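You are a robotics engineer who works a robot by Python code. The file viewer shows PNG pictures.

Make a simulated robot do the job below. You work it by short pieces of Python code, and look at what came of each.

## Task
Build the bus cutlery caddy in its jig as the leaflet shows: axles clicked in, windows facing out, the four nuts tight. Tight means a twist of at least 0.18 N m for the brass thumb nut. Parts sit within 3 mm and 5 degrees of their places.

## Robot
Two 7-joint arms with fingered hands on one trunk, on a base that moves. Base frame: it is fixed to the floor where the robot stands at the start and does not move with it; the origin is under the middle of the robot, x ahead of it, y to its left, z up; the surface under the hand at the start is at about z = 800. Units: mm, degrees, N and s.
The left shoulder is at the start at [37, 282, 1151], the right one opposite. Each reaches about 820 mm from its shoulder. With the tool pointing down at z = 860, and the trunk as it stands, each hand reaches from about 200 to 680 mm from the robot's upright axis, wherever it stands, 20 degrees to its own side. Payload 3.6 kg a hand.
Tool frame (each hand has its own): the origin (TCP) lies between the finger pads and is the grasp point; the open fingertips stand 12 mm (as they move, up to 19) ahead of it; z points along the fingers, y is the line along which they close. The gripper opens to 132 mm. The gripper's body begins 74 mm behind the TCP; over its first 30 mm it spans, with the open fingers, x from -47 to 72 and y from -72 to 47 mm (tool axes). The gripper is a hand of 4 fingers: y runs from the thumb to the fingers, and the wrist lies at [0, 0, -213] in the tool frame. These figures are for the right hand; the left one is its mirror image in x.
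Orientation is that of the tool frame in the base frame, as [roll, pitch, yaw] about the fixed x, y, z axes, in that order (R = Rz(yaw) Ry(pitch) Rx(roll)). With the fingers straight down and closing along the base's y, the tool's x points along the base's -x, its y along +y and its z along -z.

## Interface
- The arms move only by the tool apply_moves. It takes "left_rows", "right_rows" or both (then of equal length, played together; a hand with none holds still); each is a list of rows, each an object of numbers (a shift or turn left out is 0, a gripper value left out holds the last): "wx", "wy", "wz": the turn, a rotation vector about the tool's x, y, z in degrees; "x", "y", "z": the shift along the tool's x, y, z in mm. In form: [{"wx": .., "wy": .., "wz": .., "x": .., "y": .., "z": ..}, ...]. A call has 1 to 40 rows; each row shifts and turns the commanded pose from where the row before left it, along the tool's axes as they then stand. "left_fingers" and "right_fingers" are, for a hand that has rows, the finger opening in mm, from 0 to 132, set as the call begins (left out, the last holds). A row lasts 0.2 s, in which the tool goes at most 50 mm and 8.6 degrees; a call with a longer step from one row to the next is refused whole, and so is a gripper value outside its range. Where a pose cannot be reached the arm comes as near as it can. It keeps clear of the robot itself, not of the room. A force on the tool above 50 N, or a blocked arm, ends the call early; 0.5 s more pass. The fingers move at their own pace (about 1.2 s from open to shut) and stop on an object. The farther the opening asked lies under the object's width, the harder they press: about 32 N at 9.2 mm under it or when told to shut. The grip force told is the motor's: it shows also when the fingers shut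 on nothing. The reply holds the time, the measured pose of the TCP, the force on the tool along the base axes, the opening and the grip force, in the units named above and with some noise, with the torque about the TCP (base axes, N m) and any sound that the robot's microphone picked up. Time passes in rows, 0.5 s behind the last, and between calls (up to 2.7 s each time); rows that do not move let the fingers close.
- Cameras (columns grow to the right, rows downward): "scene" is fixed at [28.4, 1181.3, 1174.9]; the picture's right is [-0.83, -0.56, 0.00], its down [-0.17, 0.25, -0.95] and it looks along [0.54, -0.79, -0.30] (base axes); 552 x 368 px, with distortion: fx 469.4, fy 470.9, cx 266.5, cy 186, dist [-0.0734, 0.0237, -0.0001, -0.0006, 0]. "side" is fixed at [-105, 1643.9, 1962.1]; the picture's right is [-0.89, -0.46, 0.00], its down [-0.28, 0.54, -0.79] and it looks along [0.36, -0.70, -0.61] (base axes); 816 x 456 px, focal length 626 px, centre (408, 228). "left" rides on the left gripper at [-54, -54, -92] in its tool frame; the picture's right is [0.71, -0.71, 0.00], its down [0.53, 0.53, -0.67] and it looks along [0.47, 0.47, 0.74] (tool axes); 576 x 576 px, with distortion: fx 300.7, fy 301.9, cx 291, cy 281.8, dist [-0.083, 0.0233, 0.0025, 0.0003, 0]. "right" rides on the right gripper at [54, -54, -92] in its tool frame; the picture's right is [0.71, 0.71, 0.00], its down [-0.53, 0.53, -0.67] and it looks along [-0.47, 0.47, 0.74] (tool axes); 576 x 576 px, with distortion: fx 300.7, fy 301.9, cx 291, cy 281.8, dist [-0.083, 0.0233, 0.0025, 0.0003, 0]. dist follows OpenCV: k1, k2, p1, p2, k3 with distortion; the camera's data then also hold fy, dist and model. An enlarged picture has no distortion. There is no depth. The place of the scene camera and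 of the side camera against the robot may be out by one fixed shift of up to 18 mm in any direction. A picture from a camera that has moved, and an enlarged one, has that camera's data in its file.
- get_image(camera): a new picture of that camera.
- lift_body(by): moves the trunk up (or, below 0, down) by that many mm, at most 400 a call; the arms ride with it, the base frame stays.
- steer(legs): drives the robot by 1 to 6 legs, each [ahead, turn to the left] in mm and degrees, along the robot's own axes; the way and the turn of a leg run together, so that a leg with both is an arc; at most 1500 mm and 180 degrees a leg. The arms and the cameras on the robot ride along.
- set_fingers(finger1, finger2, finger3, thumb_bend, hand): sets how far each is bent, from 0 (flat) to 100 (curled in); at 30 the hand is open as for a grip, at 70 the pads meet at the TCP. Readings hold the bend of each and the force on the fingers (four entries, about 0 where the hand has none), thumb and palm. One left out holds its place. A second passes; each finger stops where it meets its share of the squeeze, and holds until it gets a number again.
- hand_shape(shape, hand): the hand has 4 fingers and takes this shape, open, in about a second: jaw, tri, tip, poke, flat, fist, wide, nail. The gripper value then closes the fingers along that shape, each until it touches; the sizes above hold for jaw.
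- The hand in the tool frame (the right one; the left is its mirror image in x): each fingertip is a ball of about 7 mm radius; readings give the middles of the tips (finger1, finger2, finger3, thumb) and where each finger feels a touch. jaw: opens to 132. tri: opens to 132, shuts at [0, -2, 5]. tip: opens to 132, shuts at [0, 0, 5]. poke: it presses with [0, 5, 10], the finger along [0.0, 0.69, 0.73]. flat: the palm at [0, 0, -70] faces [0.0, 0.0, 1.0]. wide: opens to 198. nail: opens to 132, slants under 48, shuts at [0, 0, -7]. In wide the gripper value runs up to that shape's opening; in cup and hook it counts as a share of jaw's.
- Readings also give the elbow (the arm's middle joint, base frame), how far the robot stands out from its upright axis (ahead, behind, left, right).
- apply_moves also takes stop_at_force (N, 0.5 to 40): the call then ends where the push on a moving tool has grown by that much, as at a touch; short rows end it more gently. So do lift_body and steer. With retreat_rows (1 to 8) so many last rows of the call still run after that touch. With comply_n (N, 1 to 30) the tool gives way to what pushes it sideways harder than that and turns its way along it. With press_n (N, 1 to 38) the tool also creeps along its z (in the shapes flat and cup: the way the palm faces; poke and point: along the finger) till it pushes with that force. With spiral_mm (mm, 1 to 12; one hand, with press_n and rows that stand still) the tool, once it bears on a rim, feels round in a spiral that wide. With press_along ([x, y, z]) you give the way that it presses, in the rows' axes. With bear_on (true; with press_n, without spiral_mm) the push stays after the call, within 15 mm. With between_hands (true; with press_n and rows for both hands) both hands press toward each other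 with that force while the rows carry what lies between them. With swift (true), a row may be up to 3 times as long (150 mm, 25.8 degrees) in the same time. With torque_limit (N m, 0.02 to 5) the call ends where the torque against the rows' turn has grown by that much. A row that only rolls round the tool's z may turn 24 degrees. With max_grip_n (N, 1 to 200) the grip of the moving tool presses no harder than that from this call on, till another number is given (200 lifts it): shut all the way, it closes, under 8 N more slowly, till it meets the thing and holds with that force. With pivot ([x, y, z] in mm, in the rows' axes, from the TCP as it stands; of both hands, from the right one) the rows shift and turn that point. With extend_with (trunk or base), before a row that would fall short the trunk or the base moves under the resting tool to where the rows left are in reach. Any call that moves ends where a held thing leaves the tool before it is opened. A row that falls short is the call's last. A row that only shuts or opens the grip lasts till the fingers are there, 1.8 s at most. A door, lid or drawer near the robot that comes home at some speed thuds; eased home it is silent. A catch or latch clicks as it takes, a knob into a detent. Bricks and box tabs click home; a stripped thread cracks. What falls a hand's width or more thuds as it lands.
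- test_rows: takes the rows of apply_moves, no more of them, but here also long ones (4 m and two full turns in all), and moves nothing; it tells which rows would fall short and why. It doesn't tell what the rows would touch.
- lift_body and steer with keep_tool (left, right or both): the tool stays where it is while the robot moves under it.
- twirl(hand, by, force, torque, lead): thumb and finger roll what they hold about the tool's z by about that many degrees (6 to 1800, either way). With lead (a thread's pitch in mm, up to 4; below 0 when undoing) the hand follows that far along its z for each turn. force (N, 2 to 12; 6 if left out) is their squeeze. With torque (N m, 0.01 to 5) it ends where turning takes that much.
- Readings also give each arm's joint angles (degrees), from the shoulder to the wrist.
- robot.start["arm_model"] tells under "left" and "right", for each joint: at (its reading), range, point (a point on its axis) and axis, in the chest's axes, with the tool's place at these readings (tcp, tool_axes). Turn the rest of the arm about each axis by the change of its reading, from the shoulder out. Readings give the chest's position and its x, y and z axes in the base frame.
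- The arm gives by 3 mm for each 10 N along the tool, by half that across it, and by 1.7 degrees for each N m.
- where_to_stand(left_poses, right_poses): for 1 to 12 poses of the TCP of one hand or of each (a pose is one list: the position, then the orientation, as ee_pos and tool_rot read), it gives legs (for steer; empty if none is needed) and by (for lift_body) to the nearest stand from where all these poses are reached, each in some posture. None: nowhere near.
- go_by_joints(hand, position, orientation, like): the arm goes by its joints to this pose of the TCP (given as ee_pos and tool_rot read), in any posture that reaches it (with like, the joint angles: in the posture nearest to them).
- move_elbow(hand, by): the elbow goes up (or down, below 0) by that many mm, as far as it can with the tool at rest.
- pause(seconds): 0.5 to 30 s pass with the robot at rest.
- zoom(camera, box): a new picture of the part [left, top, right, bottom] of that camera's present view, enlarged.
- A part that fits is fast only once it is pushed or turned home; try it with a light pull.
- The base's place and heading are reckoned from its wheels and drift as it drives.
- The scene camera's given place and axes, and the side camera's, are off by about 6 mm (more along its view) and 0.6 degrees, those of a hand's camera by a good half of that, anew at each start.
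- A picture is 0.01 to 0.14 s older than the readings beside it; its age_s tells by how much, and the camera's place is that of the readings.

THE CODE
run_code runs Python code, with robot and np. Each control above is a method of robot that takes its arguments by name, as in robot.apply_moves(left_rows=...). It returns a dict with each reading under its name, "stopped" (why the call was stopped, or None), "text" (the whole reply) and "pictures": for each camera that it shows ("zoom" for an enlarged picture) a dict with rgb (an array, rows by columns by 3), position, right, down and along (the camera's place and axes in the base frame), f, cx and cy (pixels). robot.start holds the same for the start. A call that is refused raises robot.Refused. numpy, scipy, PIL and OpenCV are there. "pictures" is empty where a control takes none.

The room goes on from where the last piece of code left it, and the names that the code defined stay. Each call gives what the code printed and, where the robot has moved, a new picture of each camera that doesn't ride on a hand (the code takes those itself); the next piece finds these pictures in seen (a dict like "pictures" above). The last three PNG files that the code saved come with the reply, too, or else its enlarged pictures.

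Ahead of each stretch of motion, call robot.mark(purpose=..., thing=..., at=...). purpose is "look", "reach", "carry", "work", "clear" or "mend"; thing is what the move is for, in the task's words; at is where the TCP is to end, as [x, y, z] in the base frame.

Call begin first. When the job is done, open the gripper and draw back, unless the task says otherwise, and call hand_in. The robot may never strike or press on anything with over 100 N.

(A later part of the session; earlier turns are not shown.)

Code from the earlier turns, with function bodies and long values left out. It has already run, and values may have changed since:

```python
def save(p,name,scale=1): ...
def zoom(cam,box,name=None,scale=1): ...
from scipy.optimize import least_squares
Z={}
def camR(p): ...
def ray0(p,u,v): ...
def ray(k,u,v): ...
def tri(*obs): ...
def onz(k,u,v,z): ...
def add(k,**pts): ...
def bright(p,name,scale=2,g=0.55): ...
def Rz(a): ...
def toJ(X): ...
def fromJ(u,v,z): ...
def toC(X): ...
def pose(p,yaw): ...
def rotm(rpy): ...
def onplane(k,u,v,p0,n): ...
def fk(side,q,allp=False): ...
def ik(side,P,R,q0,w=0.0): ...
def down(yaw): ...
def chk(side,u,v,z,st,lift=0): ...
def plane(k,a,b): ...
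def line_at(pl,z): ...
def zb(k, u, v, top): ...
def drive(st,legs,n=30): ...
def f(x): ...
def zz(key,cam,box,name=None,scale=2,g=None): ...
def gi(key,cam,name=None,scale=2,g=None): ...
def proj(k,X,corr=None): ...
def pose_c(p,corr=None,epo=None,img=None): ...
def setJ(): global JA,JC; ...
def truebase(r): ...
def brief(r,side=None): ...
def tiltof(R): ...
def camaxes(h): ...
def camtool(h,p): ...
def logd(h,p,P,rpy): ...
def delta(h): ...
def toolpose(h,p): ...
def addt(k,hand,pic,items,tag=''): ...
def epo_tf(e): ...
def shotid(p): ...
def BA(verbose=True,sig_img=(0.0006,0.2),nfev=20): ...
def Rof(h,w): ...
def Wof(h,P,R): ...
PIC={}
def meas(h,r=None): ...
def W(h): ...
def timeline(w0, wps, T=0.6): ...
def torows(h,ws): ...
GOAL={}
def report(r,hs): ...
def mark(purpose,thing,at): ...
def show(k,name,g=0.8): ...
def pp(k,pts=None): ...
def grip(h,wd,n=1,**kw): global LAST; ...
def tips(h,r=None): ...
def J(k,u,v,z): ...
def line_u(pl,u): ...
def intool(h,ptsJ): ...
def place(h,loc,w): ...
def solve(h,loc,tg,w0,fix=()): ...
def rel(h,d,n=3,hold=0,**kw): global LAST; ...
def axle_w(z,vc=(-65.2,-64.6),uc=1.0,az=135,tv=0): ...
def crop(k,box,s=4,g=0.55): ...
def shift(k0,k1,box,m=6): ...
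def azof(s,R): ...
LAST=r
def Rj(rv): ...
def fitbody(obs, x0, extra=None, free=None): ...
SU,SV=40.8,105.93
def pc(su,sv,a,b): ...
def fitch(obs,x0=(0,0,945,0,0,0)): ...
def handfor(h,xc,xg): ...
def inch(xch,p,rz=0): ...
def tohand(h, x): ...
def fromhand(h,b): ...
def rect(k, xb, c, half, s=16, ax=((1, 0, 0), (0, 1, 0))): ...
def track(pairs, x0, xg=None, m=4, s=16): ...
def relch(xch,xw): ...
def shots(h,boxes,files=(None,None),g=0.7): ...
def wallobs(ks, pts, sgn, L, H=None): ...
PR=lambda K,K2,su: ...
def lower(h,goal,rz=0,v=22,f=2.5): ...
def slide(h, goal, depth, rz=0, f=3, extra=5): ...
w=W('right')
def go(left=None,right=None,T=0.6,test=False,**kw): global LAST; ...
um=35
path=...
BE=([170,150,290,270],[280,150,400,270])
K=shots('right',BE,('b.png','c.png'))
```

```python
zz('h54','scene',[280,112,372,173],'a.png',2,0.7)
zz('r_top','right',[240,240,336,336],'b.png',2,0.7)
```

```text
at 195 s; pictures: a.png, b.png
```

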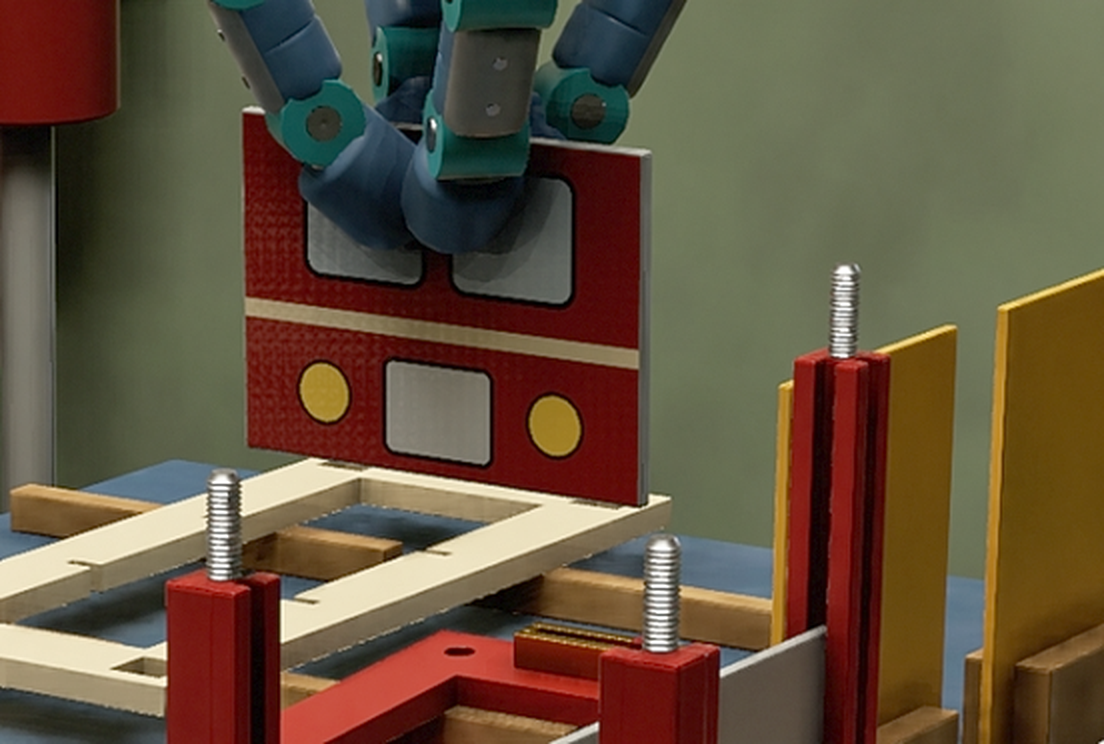

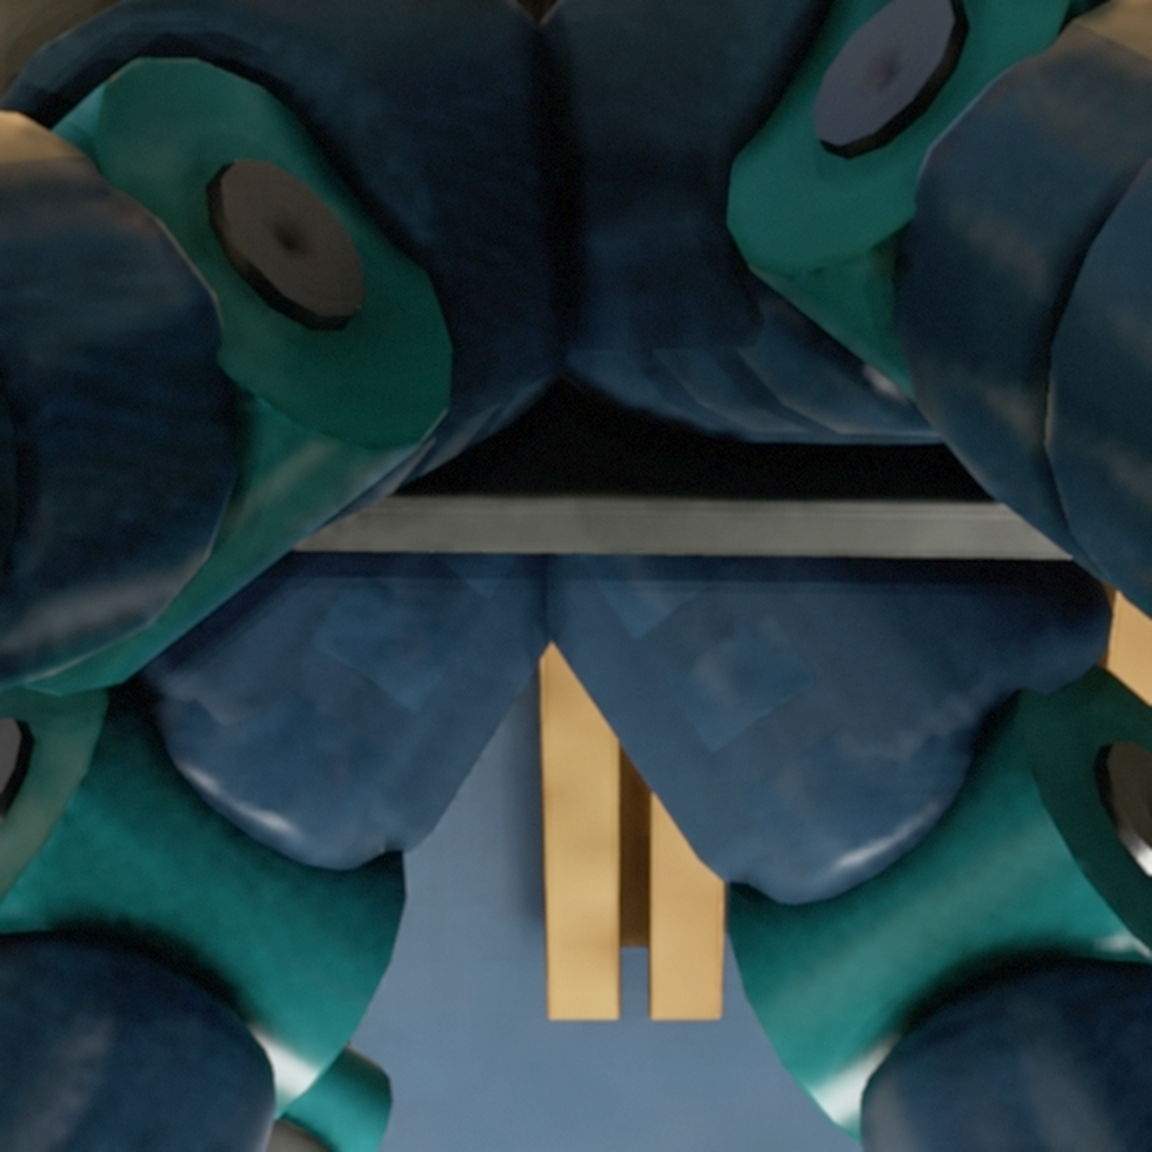

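```python
def joint(obs,xc0,xw0,ex,exs,cfree=(0,0,0,30,30,0),wfree=(0,0,0,0,0,0),show_res=True):
    # obs: (body 'c'/'w', key, pixel, model point or (pointA,pointB) line); model entries may be functions of the dict of extras
    names=list(ex); offs=sorted({Z[o[1]]['cam'] for o in obs if Z[o[1]]['cam'] in('scene','side')})
    def f(x,split=False):
        e=dict(zip(names,x[12:12+len(names)])); of=x[12+len(names):].reshape(-1,3); out=[]
        for b,k,p,m in obs:
            xb=x[:6] if b=='c' else x[6:12]; m=np.array(m(e) if callable(m) else m,float); cam=Z[k]['cam']
            d=of[offs.index(cam)] if cam in offs else np.zeros(3)
            q=np.array([proj(k,fromJ(*(xb[:3]+Rj(xb[3:6])@mm+d))) for mm in np.atleast_2d(m)])
            if len(q)==1: out.append(q[0]-p)
            else:
                t=(q[1]-q[0])/np.linalg.norm(q[1]-q[0]); out.append(np.array([(p[0]-q[0][0])*t[1]-(p[1]-q[0][1])*t[0]]))
        if split: return out
        return np.r_[np.concatenate(out)/1.3,(x[:6]-xc0)*np.array(cfree),(x[6:12]-xw0)*np.array(wfree),[(e[n]-ex[n])/exs[n] for n in names],of.ravel()/1.2]
    x0=np.r_[xc0,xw0,[ex[n] for n in names],np.zeros(3*len(offs))].astype(float); xc0=np.array(xc0,float); xw0=np.array(xw0,float)
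    s=least_squares(f,x0); x=s.x; sd=np.sqrt(np.diag(np.linalg.pinv(s.jac.T@s.jac)))
    print('chassis',x[:6].round(2),'part',x[6:12].round(2),{n:round(v,2) for n,v in zip(names,x[12:])},'off',x[12+len(names):].round(2))
    print('rel',relch(x[:6],x[6:12]).round(2),'sd',sd[6:12].round(2))
    if show_res: print([np.round(r).astype(int).tolist() for r in f(x,True)])
    return x[:6],x[6:12]
def pe(su,sv,a,b,z=0): return lambda e:[su*e['SU']+a,sv*SV+b,z]
def ew(a,s,t): return lambda e:[a*e['L']/2,1.5*s,t*e['H']]
def ewl(p,q): return lambda e:[ew(*p)(e),ew(*q)(e)]
a,b=K; s='h54'
obs=[('w',a,(452,572),ew(1,-1,0)),('w',b,(729,590),ew(-1,-1,0)),('w',a,(318,943),ewl((1,-1,0),(1,-1,1))),('w',b,(838,945),ewl((-1,-1,0),(-1,-1,1))),
 ('w','r_top',(500,495),ewl((1,-1,1),(-1,-1,1))),('w','r_top',(950,502),ewl((1,-1,1),(-1,-1,1))),('w','r_top',(400,552),ewl((1,1,1),(-1,1,1))),('w','r_top',(1000,559),ewl((1,1,1),(-1,1,1))),
 ('w',s,(243,111),ew(1,1,1)),('w',s,(640,155),ew(-1,1,1)),('w',s,(247,445),ew(1,1,0)),('w',s,(637,506),ew(-1,1,0))]
obs+=[('c',a,p,pe(1,1,*m)) for p,m in [((357,362),(6.8,-6.8)),((430,362),(2.25,-6.8)),((500,362),(-2.25,-6.8)),((578,361),(-6.8,-6.8)),((588,433),(-6.8,-2.25)),((600,499),(-6.8,2.25)),((608,562),(-6.8,6.8))]]
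obs+=[('c',b,p,pe(-1,1,*m)) for p,m in [((628,350),(6.8,-6.8)),((709,350),(2.25,-6.8)),((779,349),(-2.25,-6.8)),((856,349),(-6.8,-6.8)),((621,423),(6.8,-2.25)),((612,487),(6.8,2.25)),((607,553),(6.8,6.8))]]
st=lambda su,sv:(lambda e:[su*e['SU'],sv*SV,e['hs']])
obs+=[('c',a,(419,604),st(1,1)),('c',b,(781,594),st(-1,1)),('c',s,(223,472),st(1,1)),('c',s,(662,539),st(-1,1)),('c',s,(845,267),st(1,-1))]
obs+=[('c',s,p,pe(1,1,*m)) for p,m in [((166,583),(6.8,6.8)),((236,593),(-6.8,6.8)),((281,575),(-6.8,-6.8))]]+[('c',s,p,pe(-1,1,*m)) for p,m in [((599,652),(6.8,6.8)),((679,666),(-6.8,6.8)),((720,646),(-6.8,-6.8))]]
xch,xw=joint(obs,[0,-1,945.5,0,0,0],[0,105,969,0,0,0],dict(L=74.2,H=55.5,SU=40.8,hs=18),dict(L=0.4,H=0.3,SU=0.15,hs=2))
```

```text
chassis [  0.46  -0.43 947.46   0.03   0.03   0.26] part [  0.43 103.36 970.25  -2.02  -0.11  -1.26] {'L': np.float64(74.47), 'H': np.float64(54.96), 'SU': np.float64(40.88), 'hs': np.float64(18.17)} off [-0.98 -0.07 -2.12]
rel [  0.43 103.8   22.74  -2.04  -0.13  -1.51] sd [0.04 0.13 0.24 0.13 0.08 0.09]
[[1, -1], [-1, 0], [0], [0], [-4], [-5], [4], [5], [-2, 0], [1, 1], [-1, -1], [2, 0], [-2, 1], [-1, 0], [2, 0], [-2, 0], [-2, -2], [-3, -1], [-1, 1], [3, 0], [-3, 0], [1, 0], [-2, 0], [2, -2], [3, 1], [0, 1], [8, 1], [-2, 0], [2, 0], [0, -2], [0, -2], [1, -1], [-1, 1], [1, 2], [0, 1], [-3, 0], [-1, 1]]
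at 195 s; pictures: none, as the robot has not moved
```

```python
SU=40.88
xch[3:5]=0
HB=tohand('right',xw)
wt=handfor('right',xw,inch(xch,[0,SV,20.0])); w0=W('right'); print(wt-w0)
r=go(right=[((wt[0],wt[1],w0[2]-1,*wt[3:]),15),(tuple(wt),15)],T=0.4)
K2=shots('right',BE,('a.png','b.png'))
PE=lambda K,K2,sv,dv=-5:[(K[0],K2[0],pc(1,sv,0,dv),(8,3)),(K[1],K2[1],pc(-1,sv,0,dv),(8,3))]
x1=track(PE(K,K2,1),xch); print('rel',relch(x1,fromhand('right',HB)).round(2))
print(shift(K[0],K2[0],(260,270,340,310)),shift(K[1],K2[1],(240,270,330,310)))
zz('h55','scene',[280,112,372,173],'c.png',2,0.7)
```

```text
[-0.34  0.32 -2.78  1.51  0.13 -2.02]
t 195.7 stopped None
right W[  -0.76  103.41 1018.95  271.69    0.06   -1.74] err[-0.76 -1.37 -0.38  0.27  0.13 -0.16] F[-0.29 -0.12  0.  ] M[0.01 0.   0.03] w 2.8 g 25.1 q[  94   18 -100  109   84  -61  -15]
right joints allow a turn about the tool's z of: [190.0, -150.0]
chassis [  0.09  -0.95 946.48   0.    -0.     0.26] match [0.99, 0.99]
rel [ -0.51 105.23  20.6    0.16   0.12   0.27]
[ 6.   -0.25  0.91] [-6.   -0.5   0.99]
at 196 s; pictures: scene, side, a.png, b.png, c.png
```

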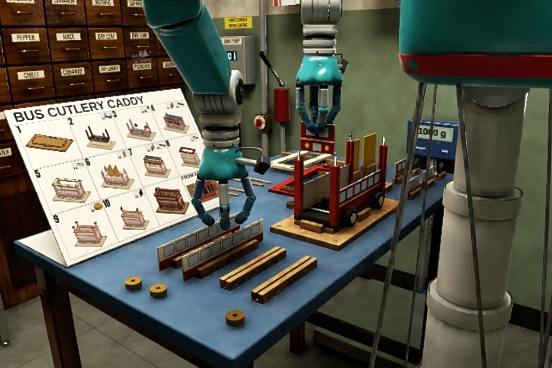

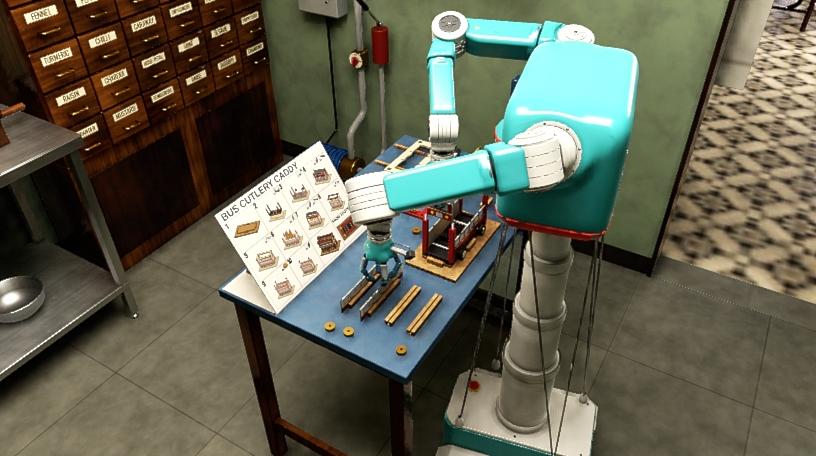

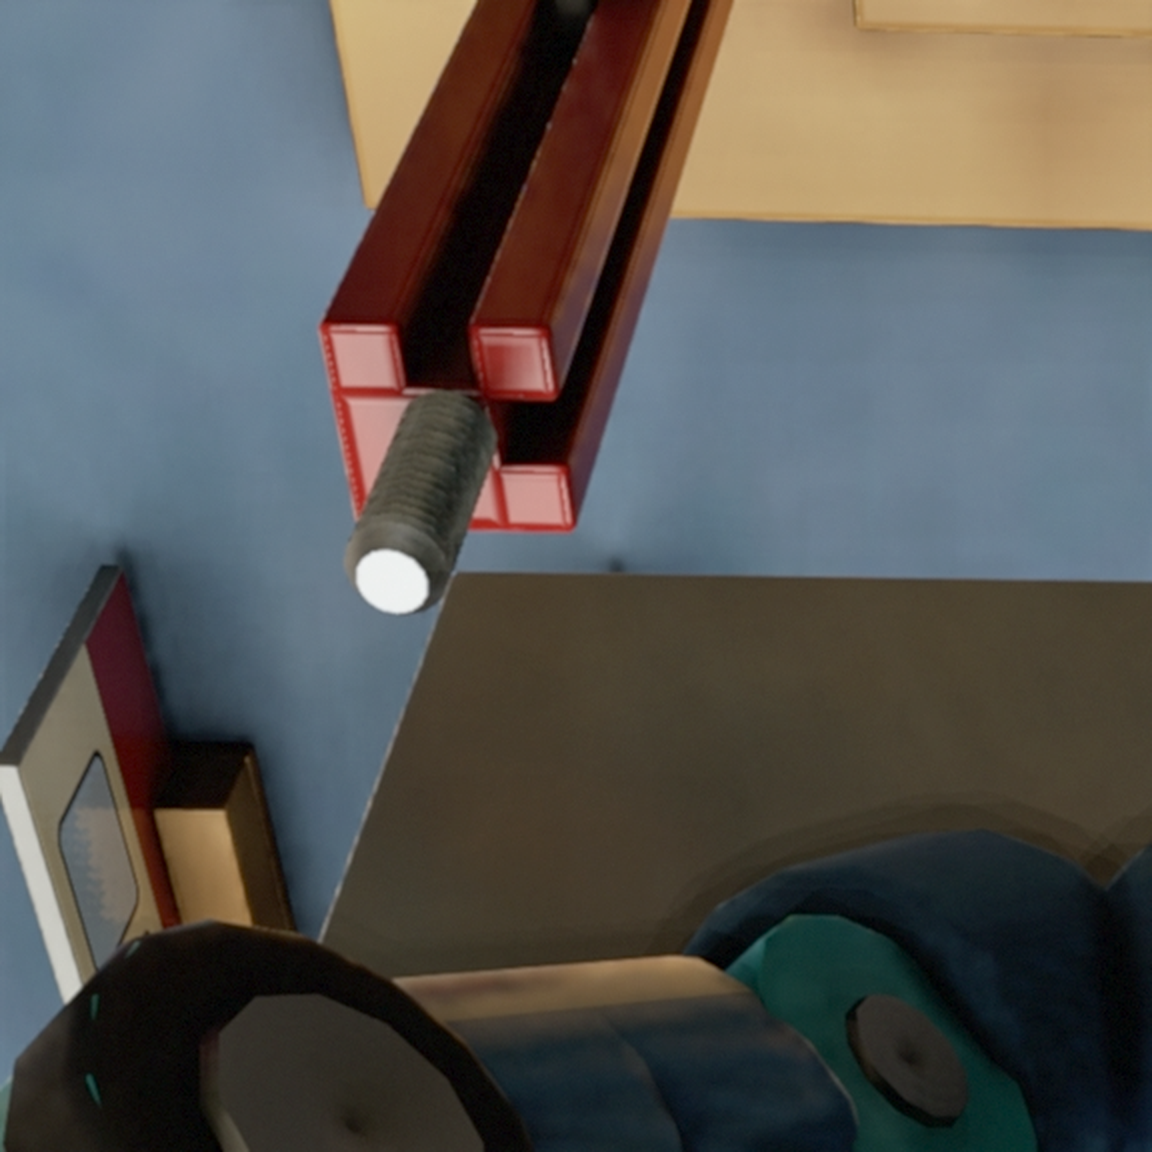

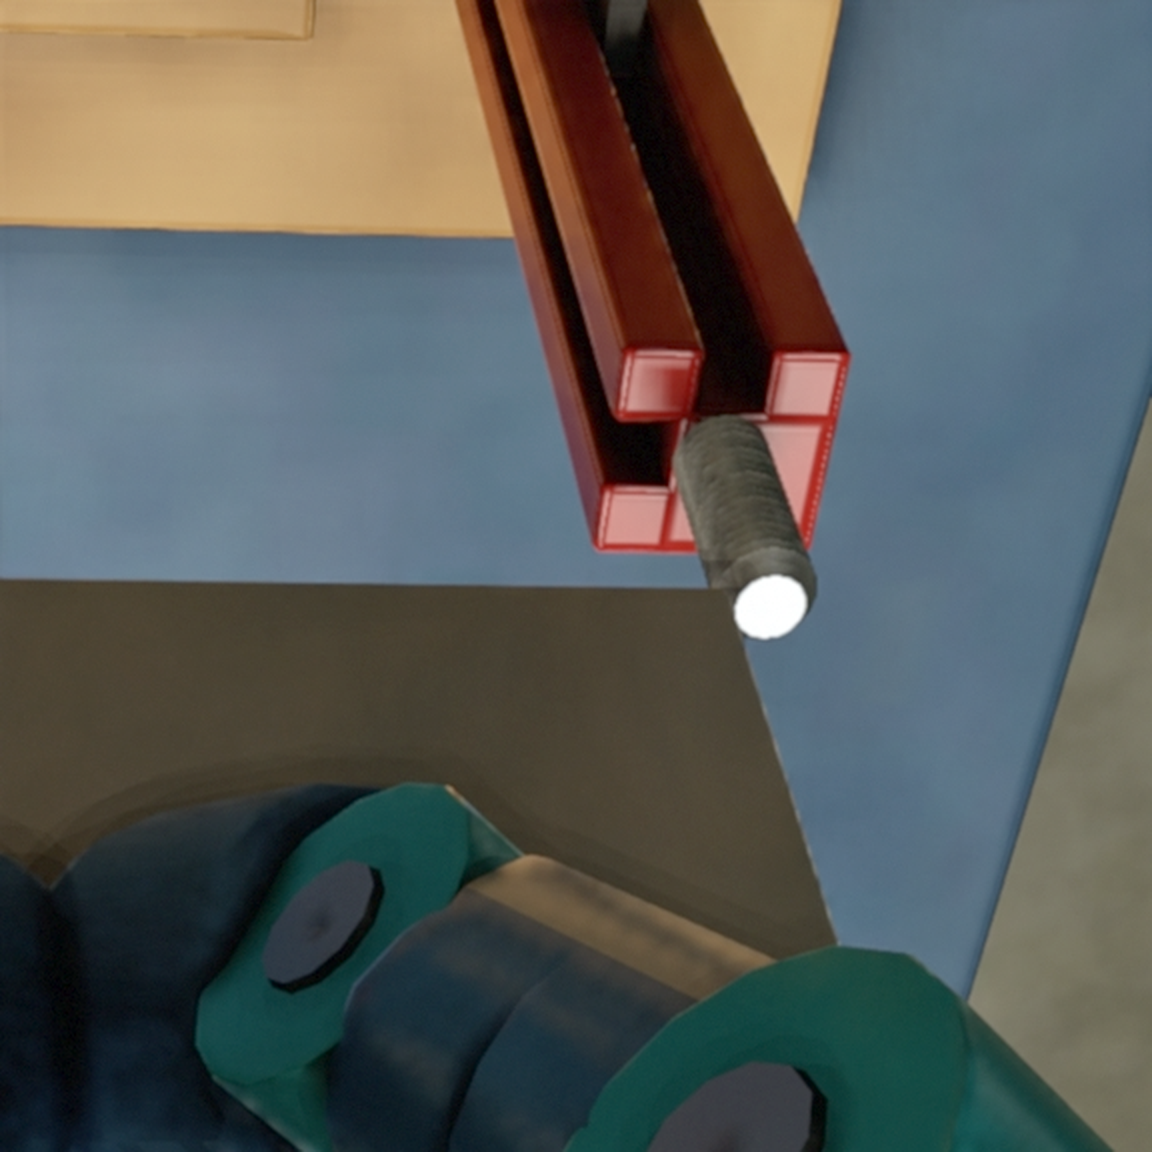

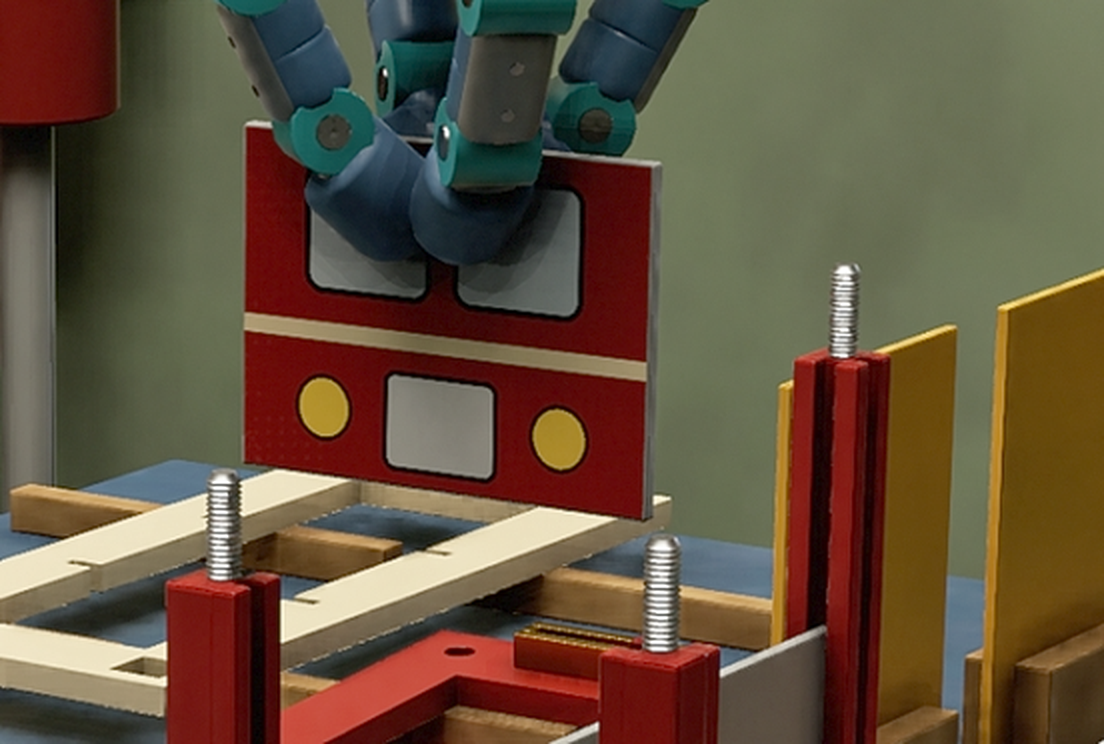

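```python
xch=x1; K=K2
r=lower('right',[0,SV,3.0])
K2=shots('right',BE,('a.png','b.png'))
xch=track(PE(K,K2,1),xch); e=relch(xch,fromhand('right',HB)); print('rel',e.round(2))
if not r['stopped'] and abs(e[1]-SV)+abs(e[5])*0.65<0.8 and abs(e[0])<0.9:
    r=slide('right',[0,SV,1.0],97,extra=0)
    zz('h56','scene',[275,120,367,181],'c.png',2,0.7)
```

```text
move [  0.39   0.84 -17.6   -0.27  -0.13   0.16]
t 197.6 stopped None
right W[   0.03  105.25 1000.43  271.17    0.06   -1.87] err[ 0.41  0.99 -0.92 -0.25  0.14 -0.29] F[-0.22  0.29  0.4 ] M[0.02 0.01 0.01] w 2.8 g 24.9 q[  92   17 -102  107   82  -60  -14]
right joints allow a turn about the tool's z of: [190.0, -160.0]
chassis [ -0.05   0.14 946.37  -0.    -0.     0.3 ] match [0.86, 0.91]
rel [  0.51 106.09   2.19   0.29   0.14  -0.29]
move [-0.63  0.1  -1.19  0.3  -0.14  0.29]
t 203.1 stopped None
right W[ -1.23 104.38 901.88 271.58  -0.18  -1.43] err[-0.62 -0.97  0.65  0.12 -0.1   0.16] F[ 0.22 -0.29 -0.2 ] M[-0.01 -0.    0.  ] w 2.1 g 25.3 q[  82   10 -110   95   74  -55  -16]
right joints allow a turn about the tool's z of: [240.0, -160.0]
at 203 s; pictures: scene, side, a.png, b.png, c.png
```

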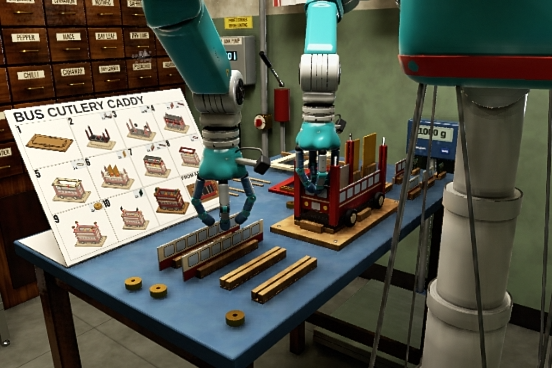

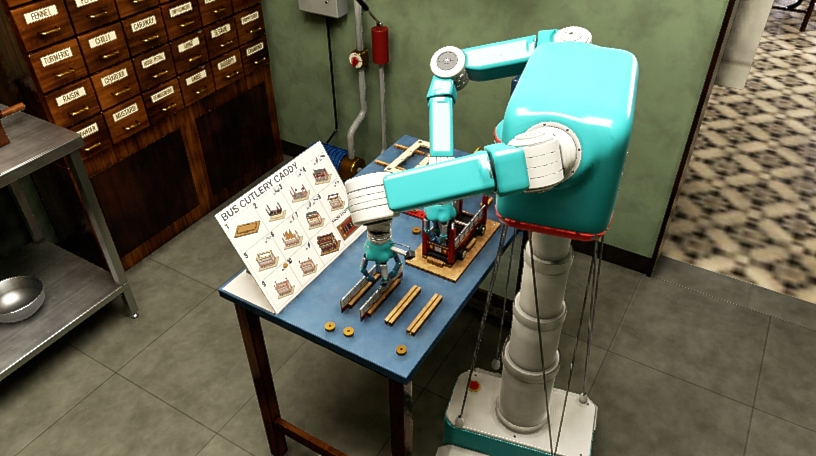

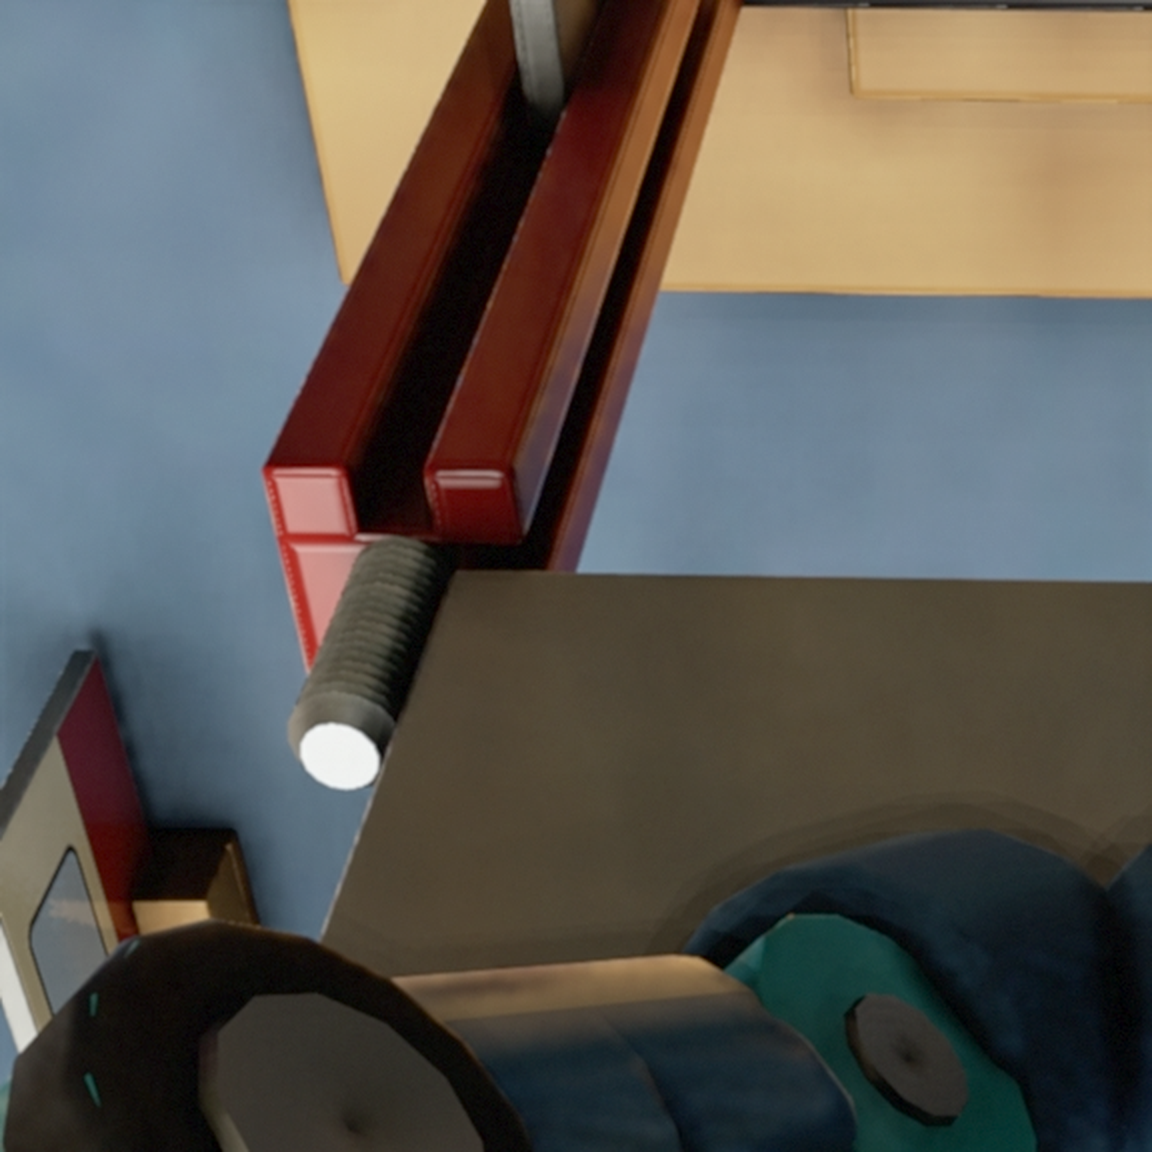

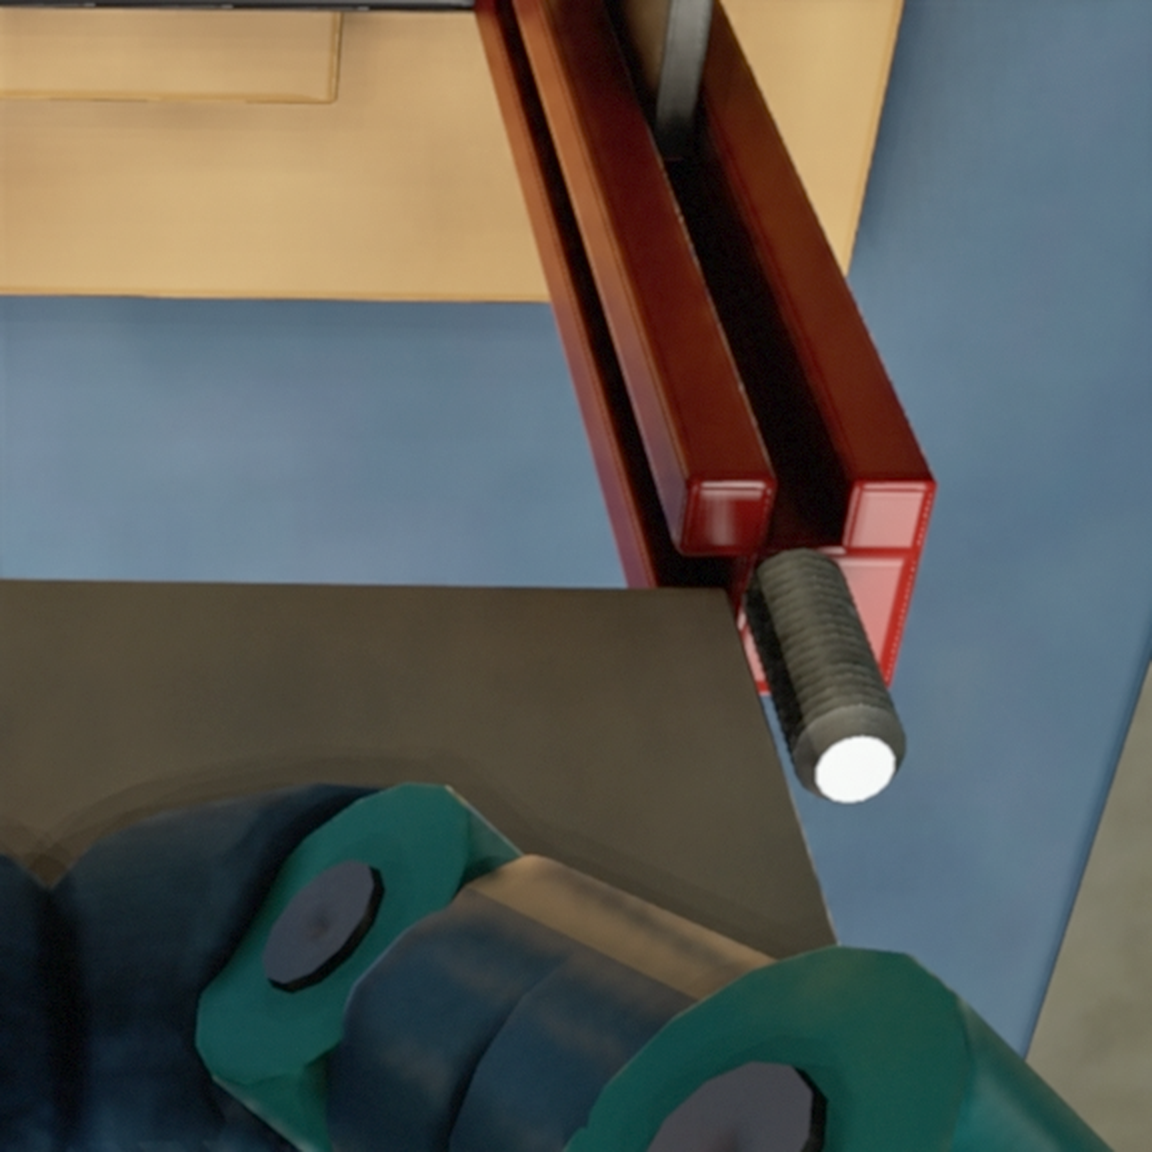

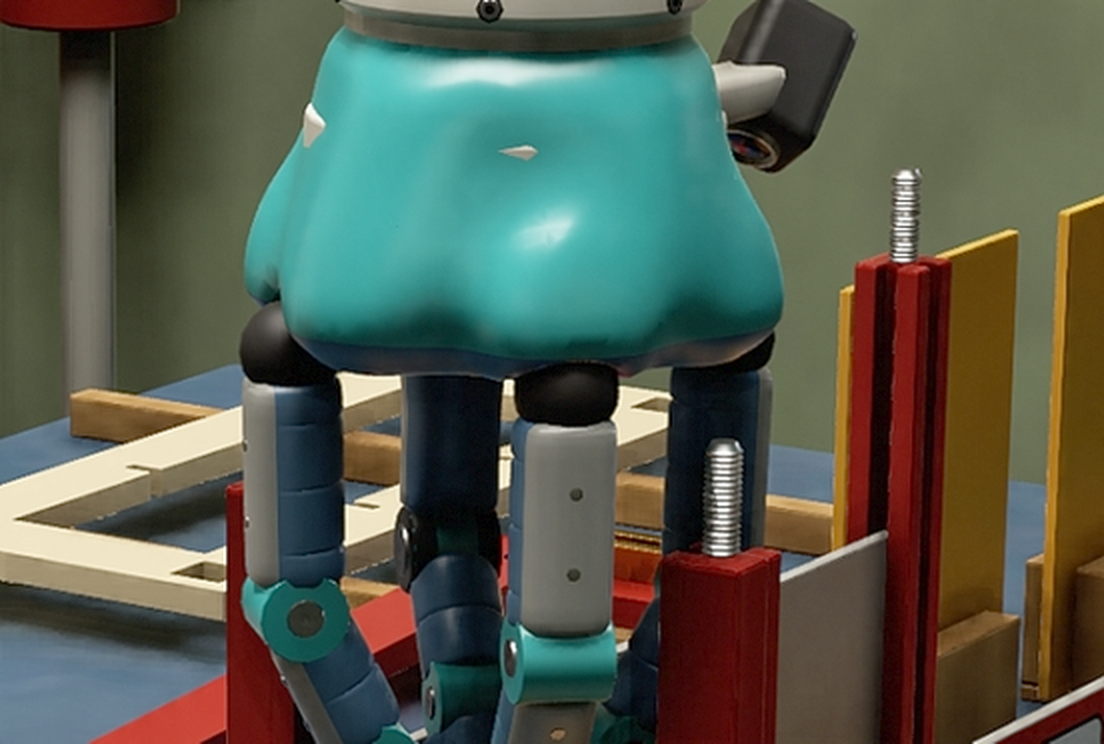

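```python
w=W('right')
r=go(right=[((w[0],w[1],w[2]-7,*w[3:]),20),((w[0],w[1],w[2]-15,*w[3:]),8)],T=0.3,stop_at_force=2)
print(r['right_finger forces'])
zz('h57','scene',[275,120,367,181],'a.png',2,0.7)
zz('h58','scene',[280,180,372,241],'b.png',2,0.6)
```

```text
t 205.1 stopped stopped in row 7 (right hand): the force on the tool changed by as much as was asked; the commanded pose now lies on the row's line, as far along as the tool got
right W[ -0.88 105.18 890.48 271.63  -0.21  -1.43] err[ 0.35  0.81  3.59  0.04 -0.04  0.  ] F[0.4  0.03 1.9 ] M[-0.03 -0.03 -0.01] w 2.0 g 25.1 q[  81    9 -111   94   73  -54  -16]
right joints allow a turn about the tool's z of: [240.0, -160.0]
stopped in row 7 (right hand): the force on the tool changed by as much as was asked; the commanded pose now lies on the row's line, as far along as the tool got
[30.0, 29.1, 30.7, 0.1, 31.1, 0.0]
at 205 s; pictures: scene, side, a.png, b.png
```

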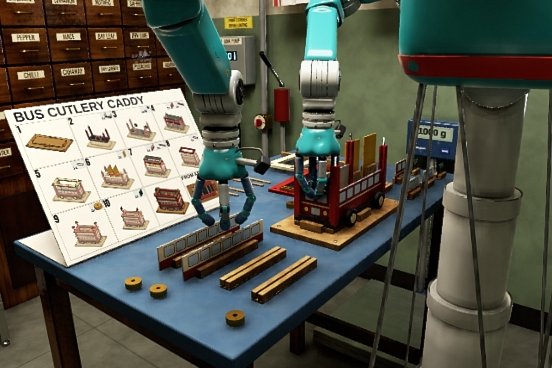

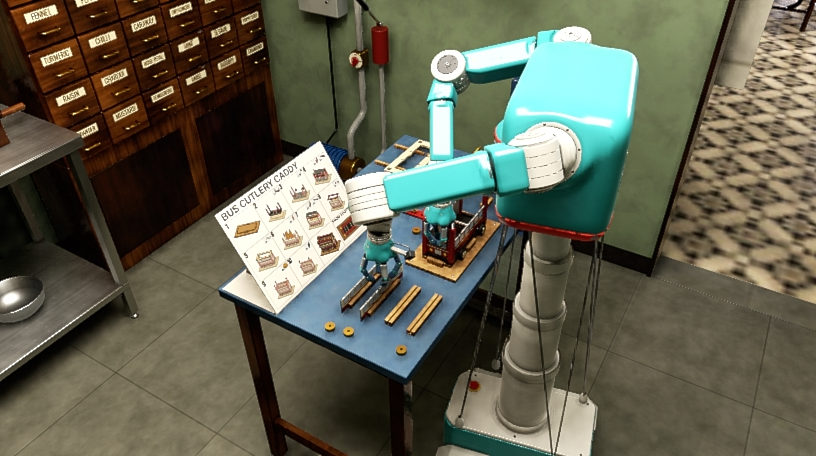

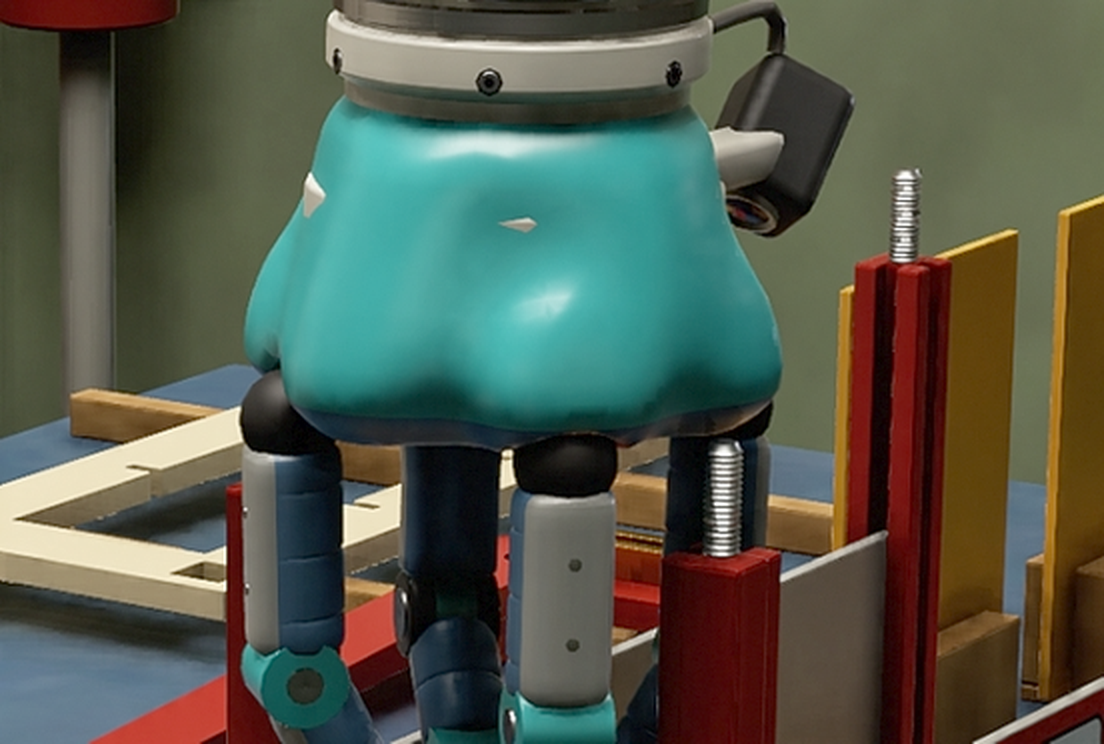

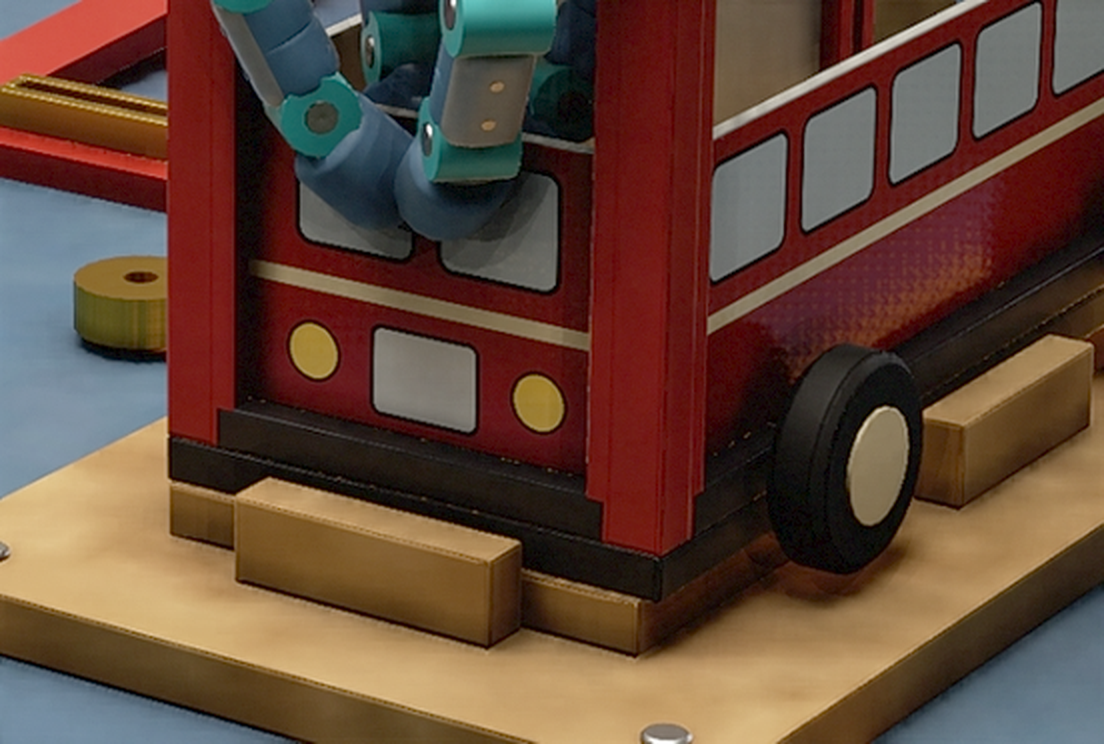

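```python
mark('clear','lower end wall',(0,104,1000))
r=grip('right',33)
w=W('right')
path=[((w[0],w[1],925,*w[3:]),70),((w[0],w[1],1000,270),150),((22,-150,1000,215),190),((14,-300,950,183),180),((5.6,-330,893,180),90)]
mark('reach','second lower end wall',(5.6,-330,857))
r=go(right=path)
K=shots('right',([205,150,385,330],),('a.png',))
zz('h59','scene',[280,130,392,255],'b.png',2,0.7)
```

```text
t 206.5 stopped None
right W[ -1.47 104.41 889.32 271.66  -0.21  -1.39] err[-0.24  0.03  2.44  0.08 -0.03  0.04] F[-0.41 -1.33  0.3 ] M[ 0.01  0.02 -0.01] w 33.7 g 0.1 q[  81    9 -111   94   73  -54  -16]
right joints allow a turn about the tool's z of: [240.0, -160.0]
tips [[22.1, 0.2, 6.2], [0.0, 24.3, 5.0], [-24.0, -0.6, 5.4], [-0.8, -24.3, 4.8]] forces [0.0, 0.0, 0.1, 0.0, 0.0, 0.0] bend [60.0, 60.0, 60.0, 60.0] {}
t 211.5 stopped None
right W[   5.69 -329.37  894.35  179.96    0.19   -0.02] err[ 0.09  0.63  1.35 -0.04  0.19 -0.02] F[ 0.33 -0.38 -0.1 ] M[-0.02 -0.    0.02] w 33.6 g 0.2 q[  60   85 -121  126   43  -38   43]
right joints allow a turn about the tool's z of: [140.0, -230.0]
at 212 s; pictures: scene, side, a.png, b.png
```

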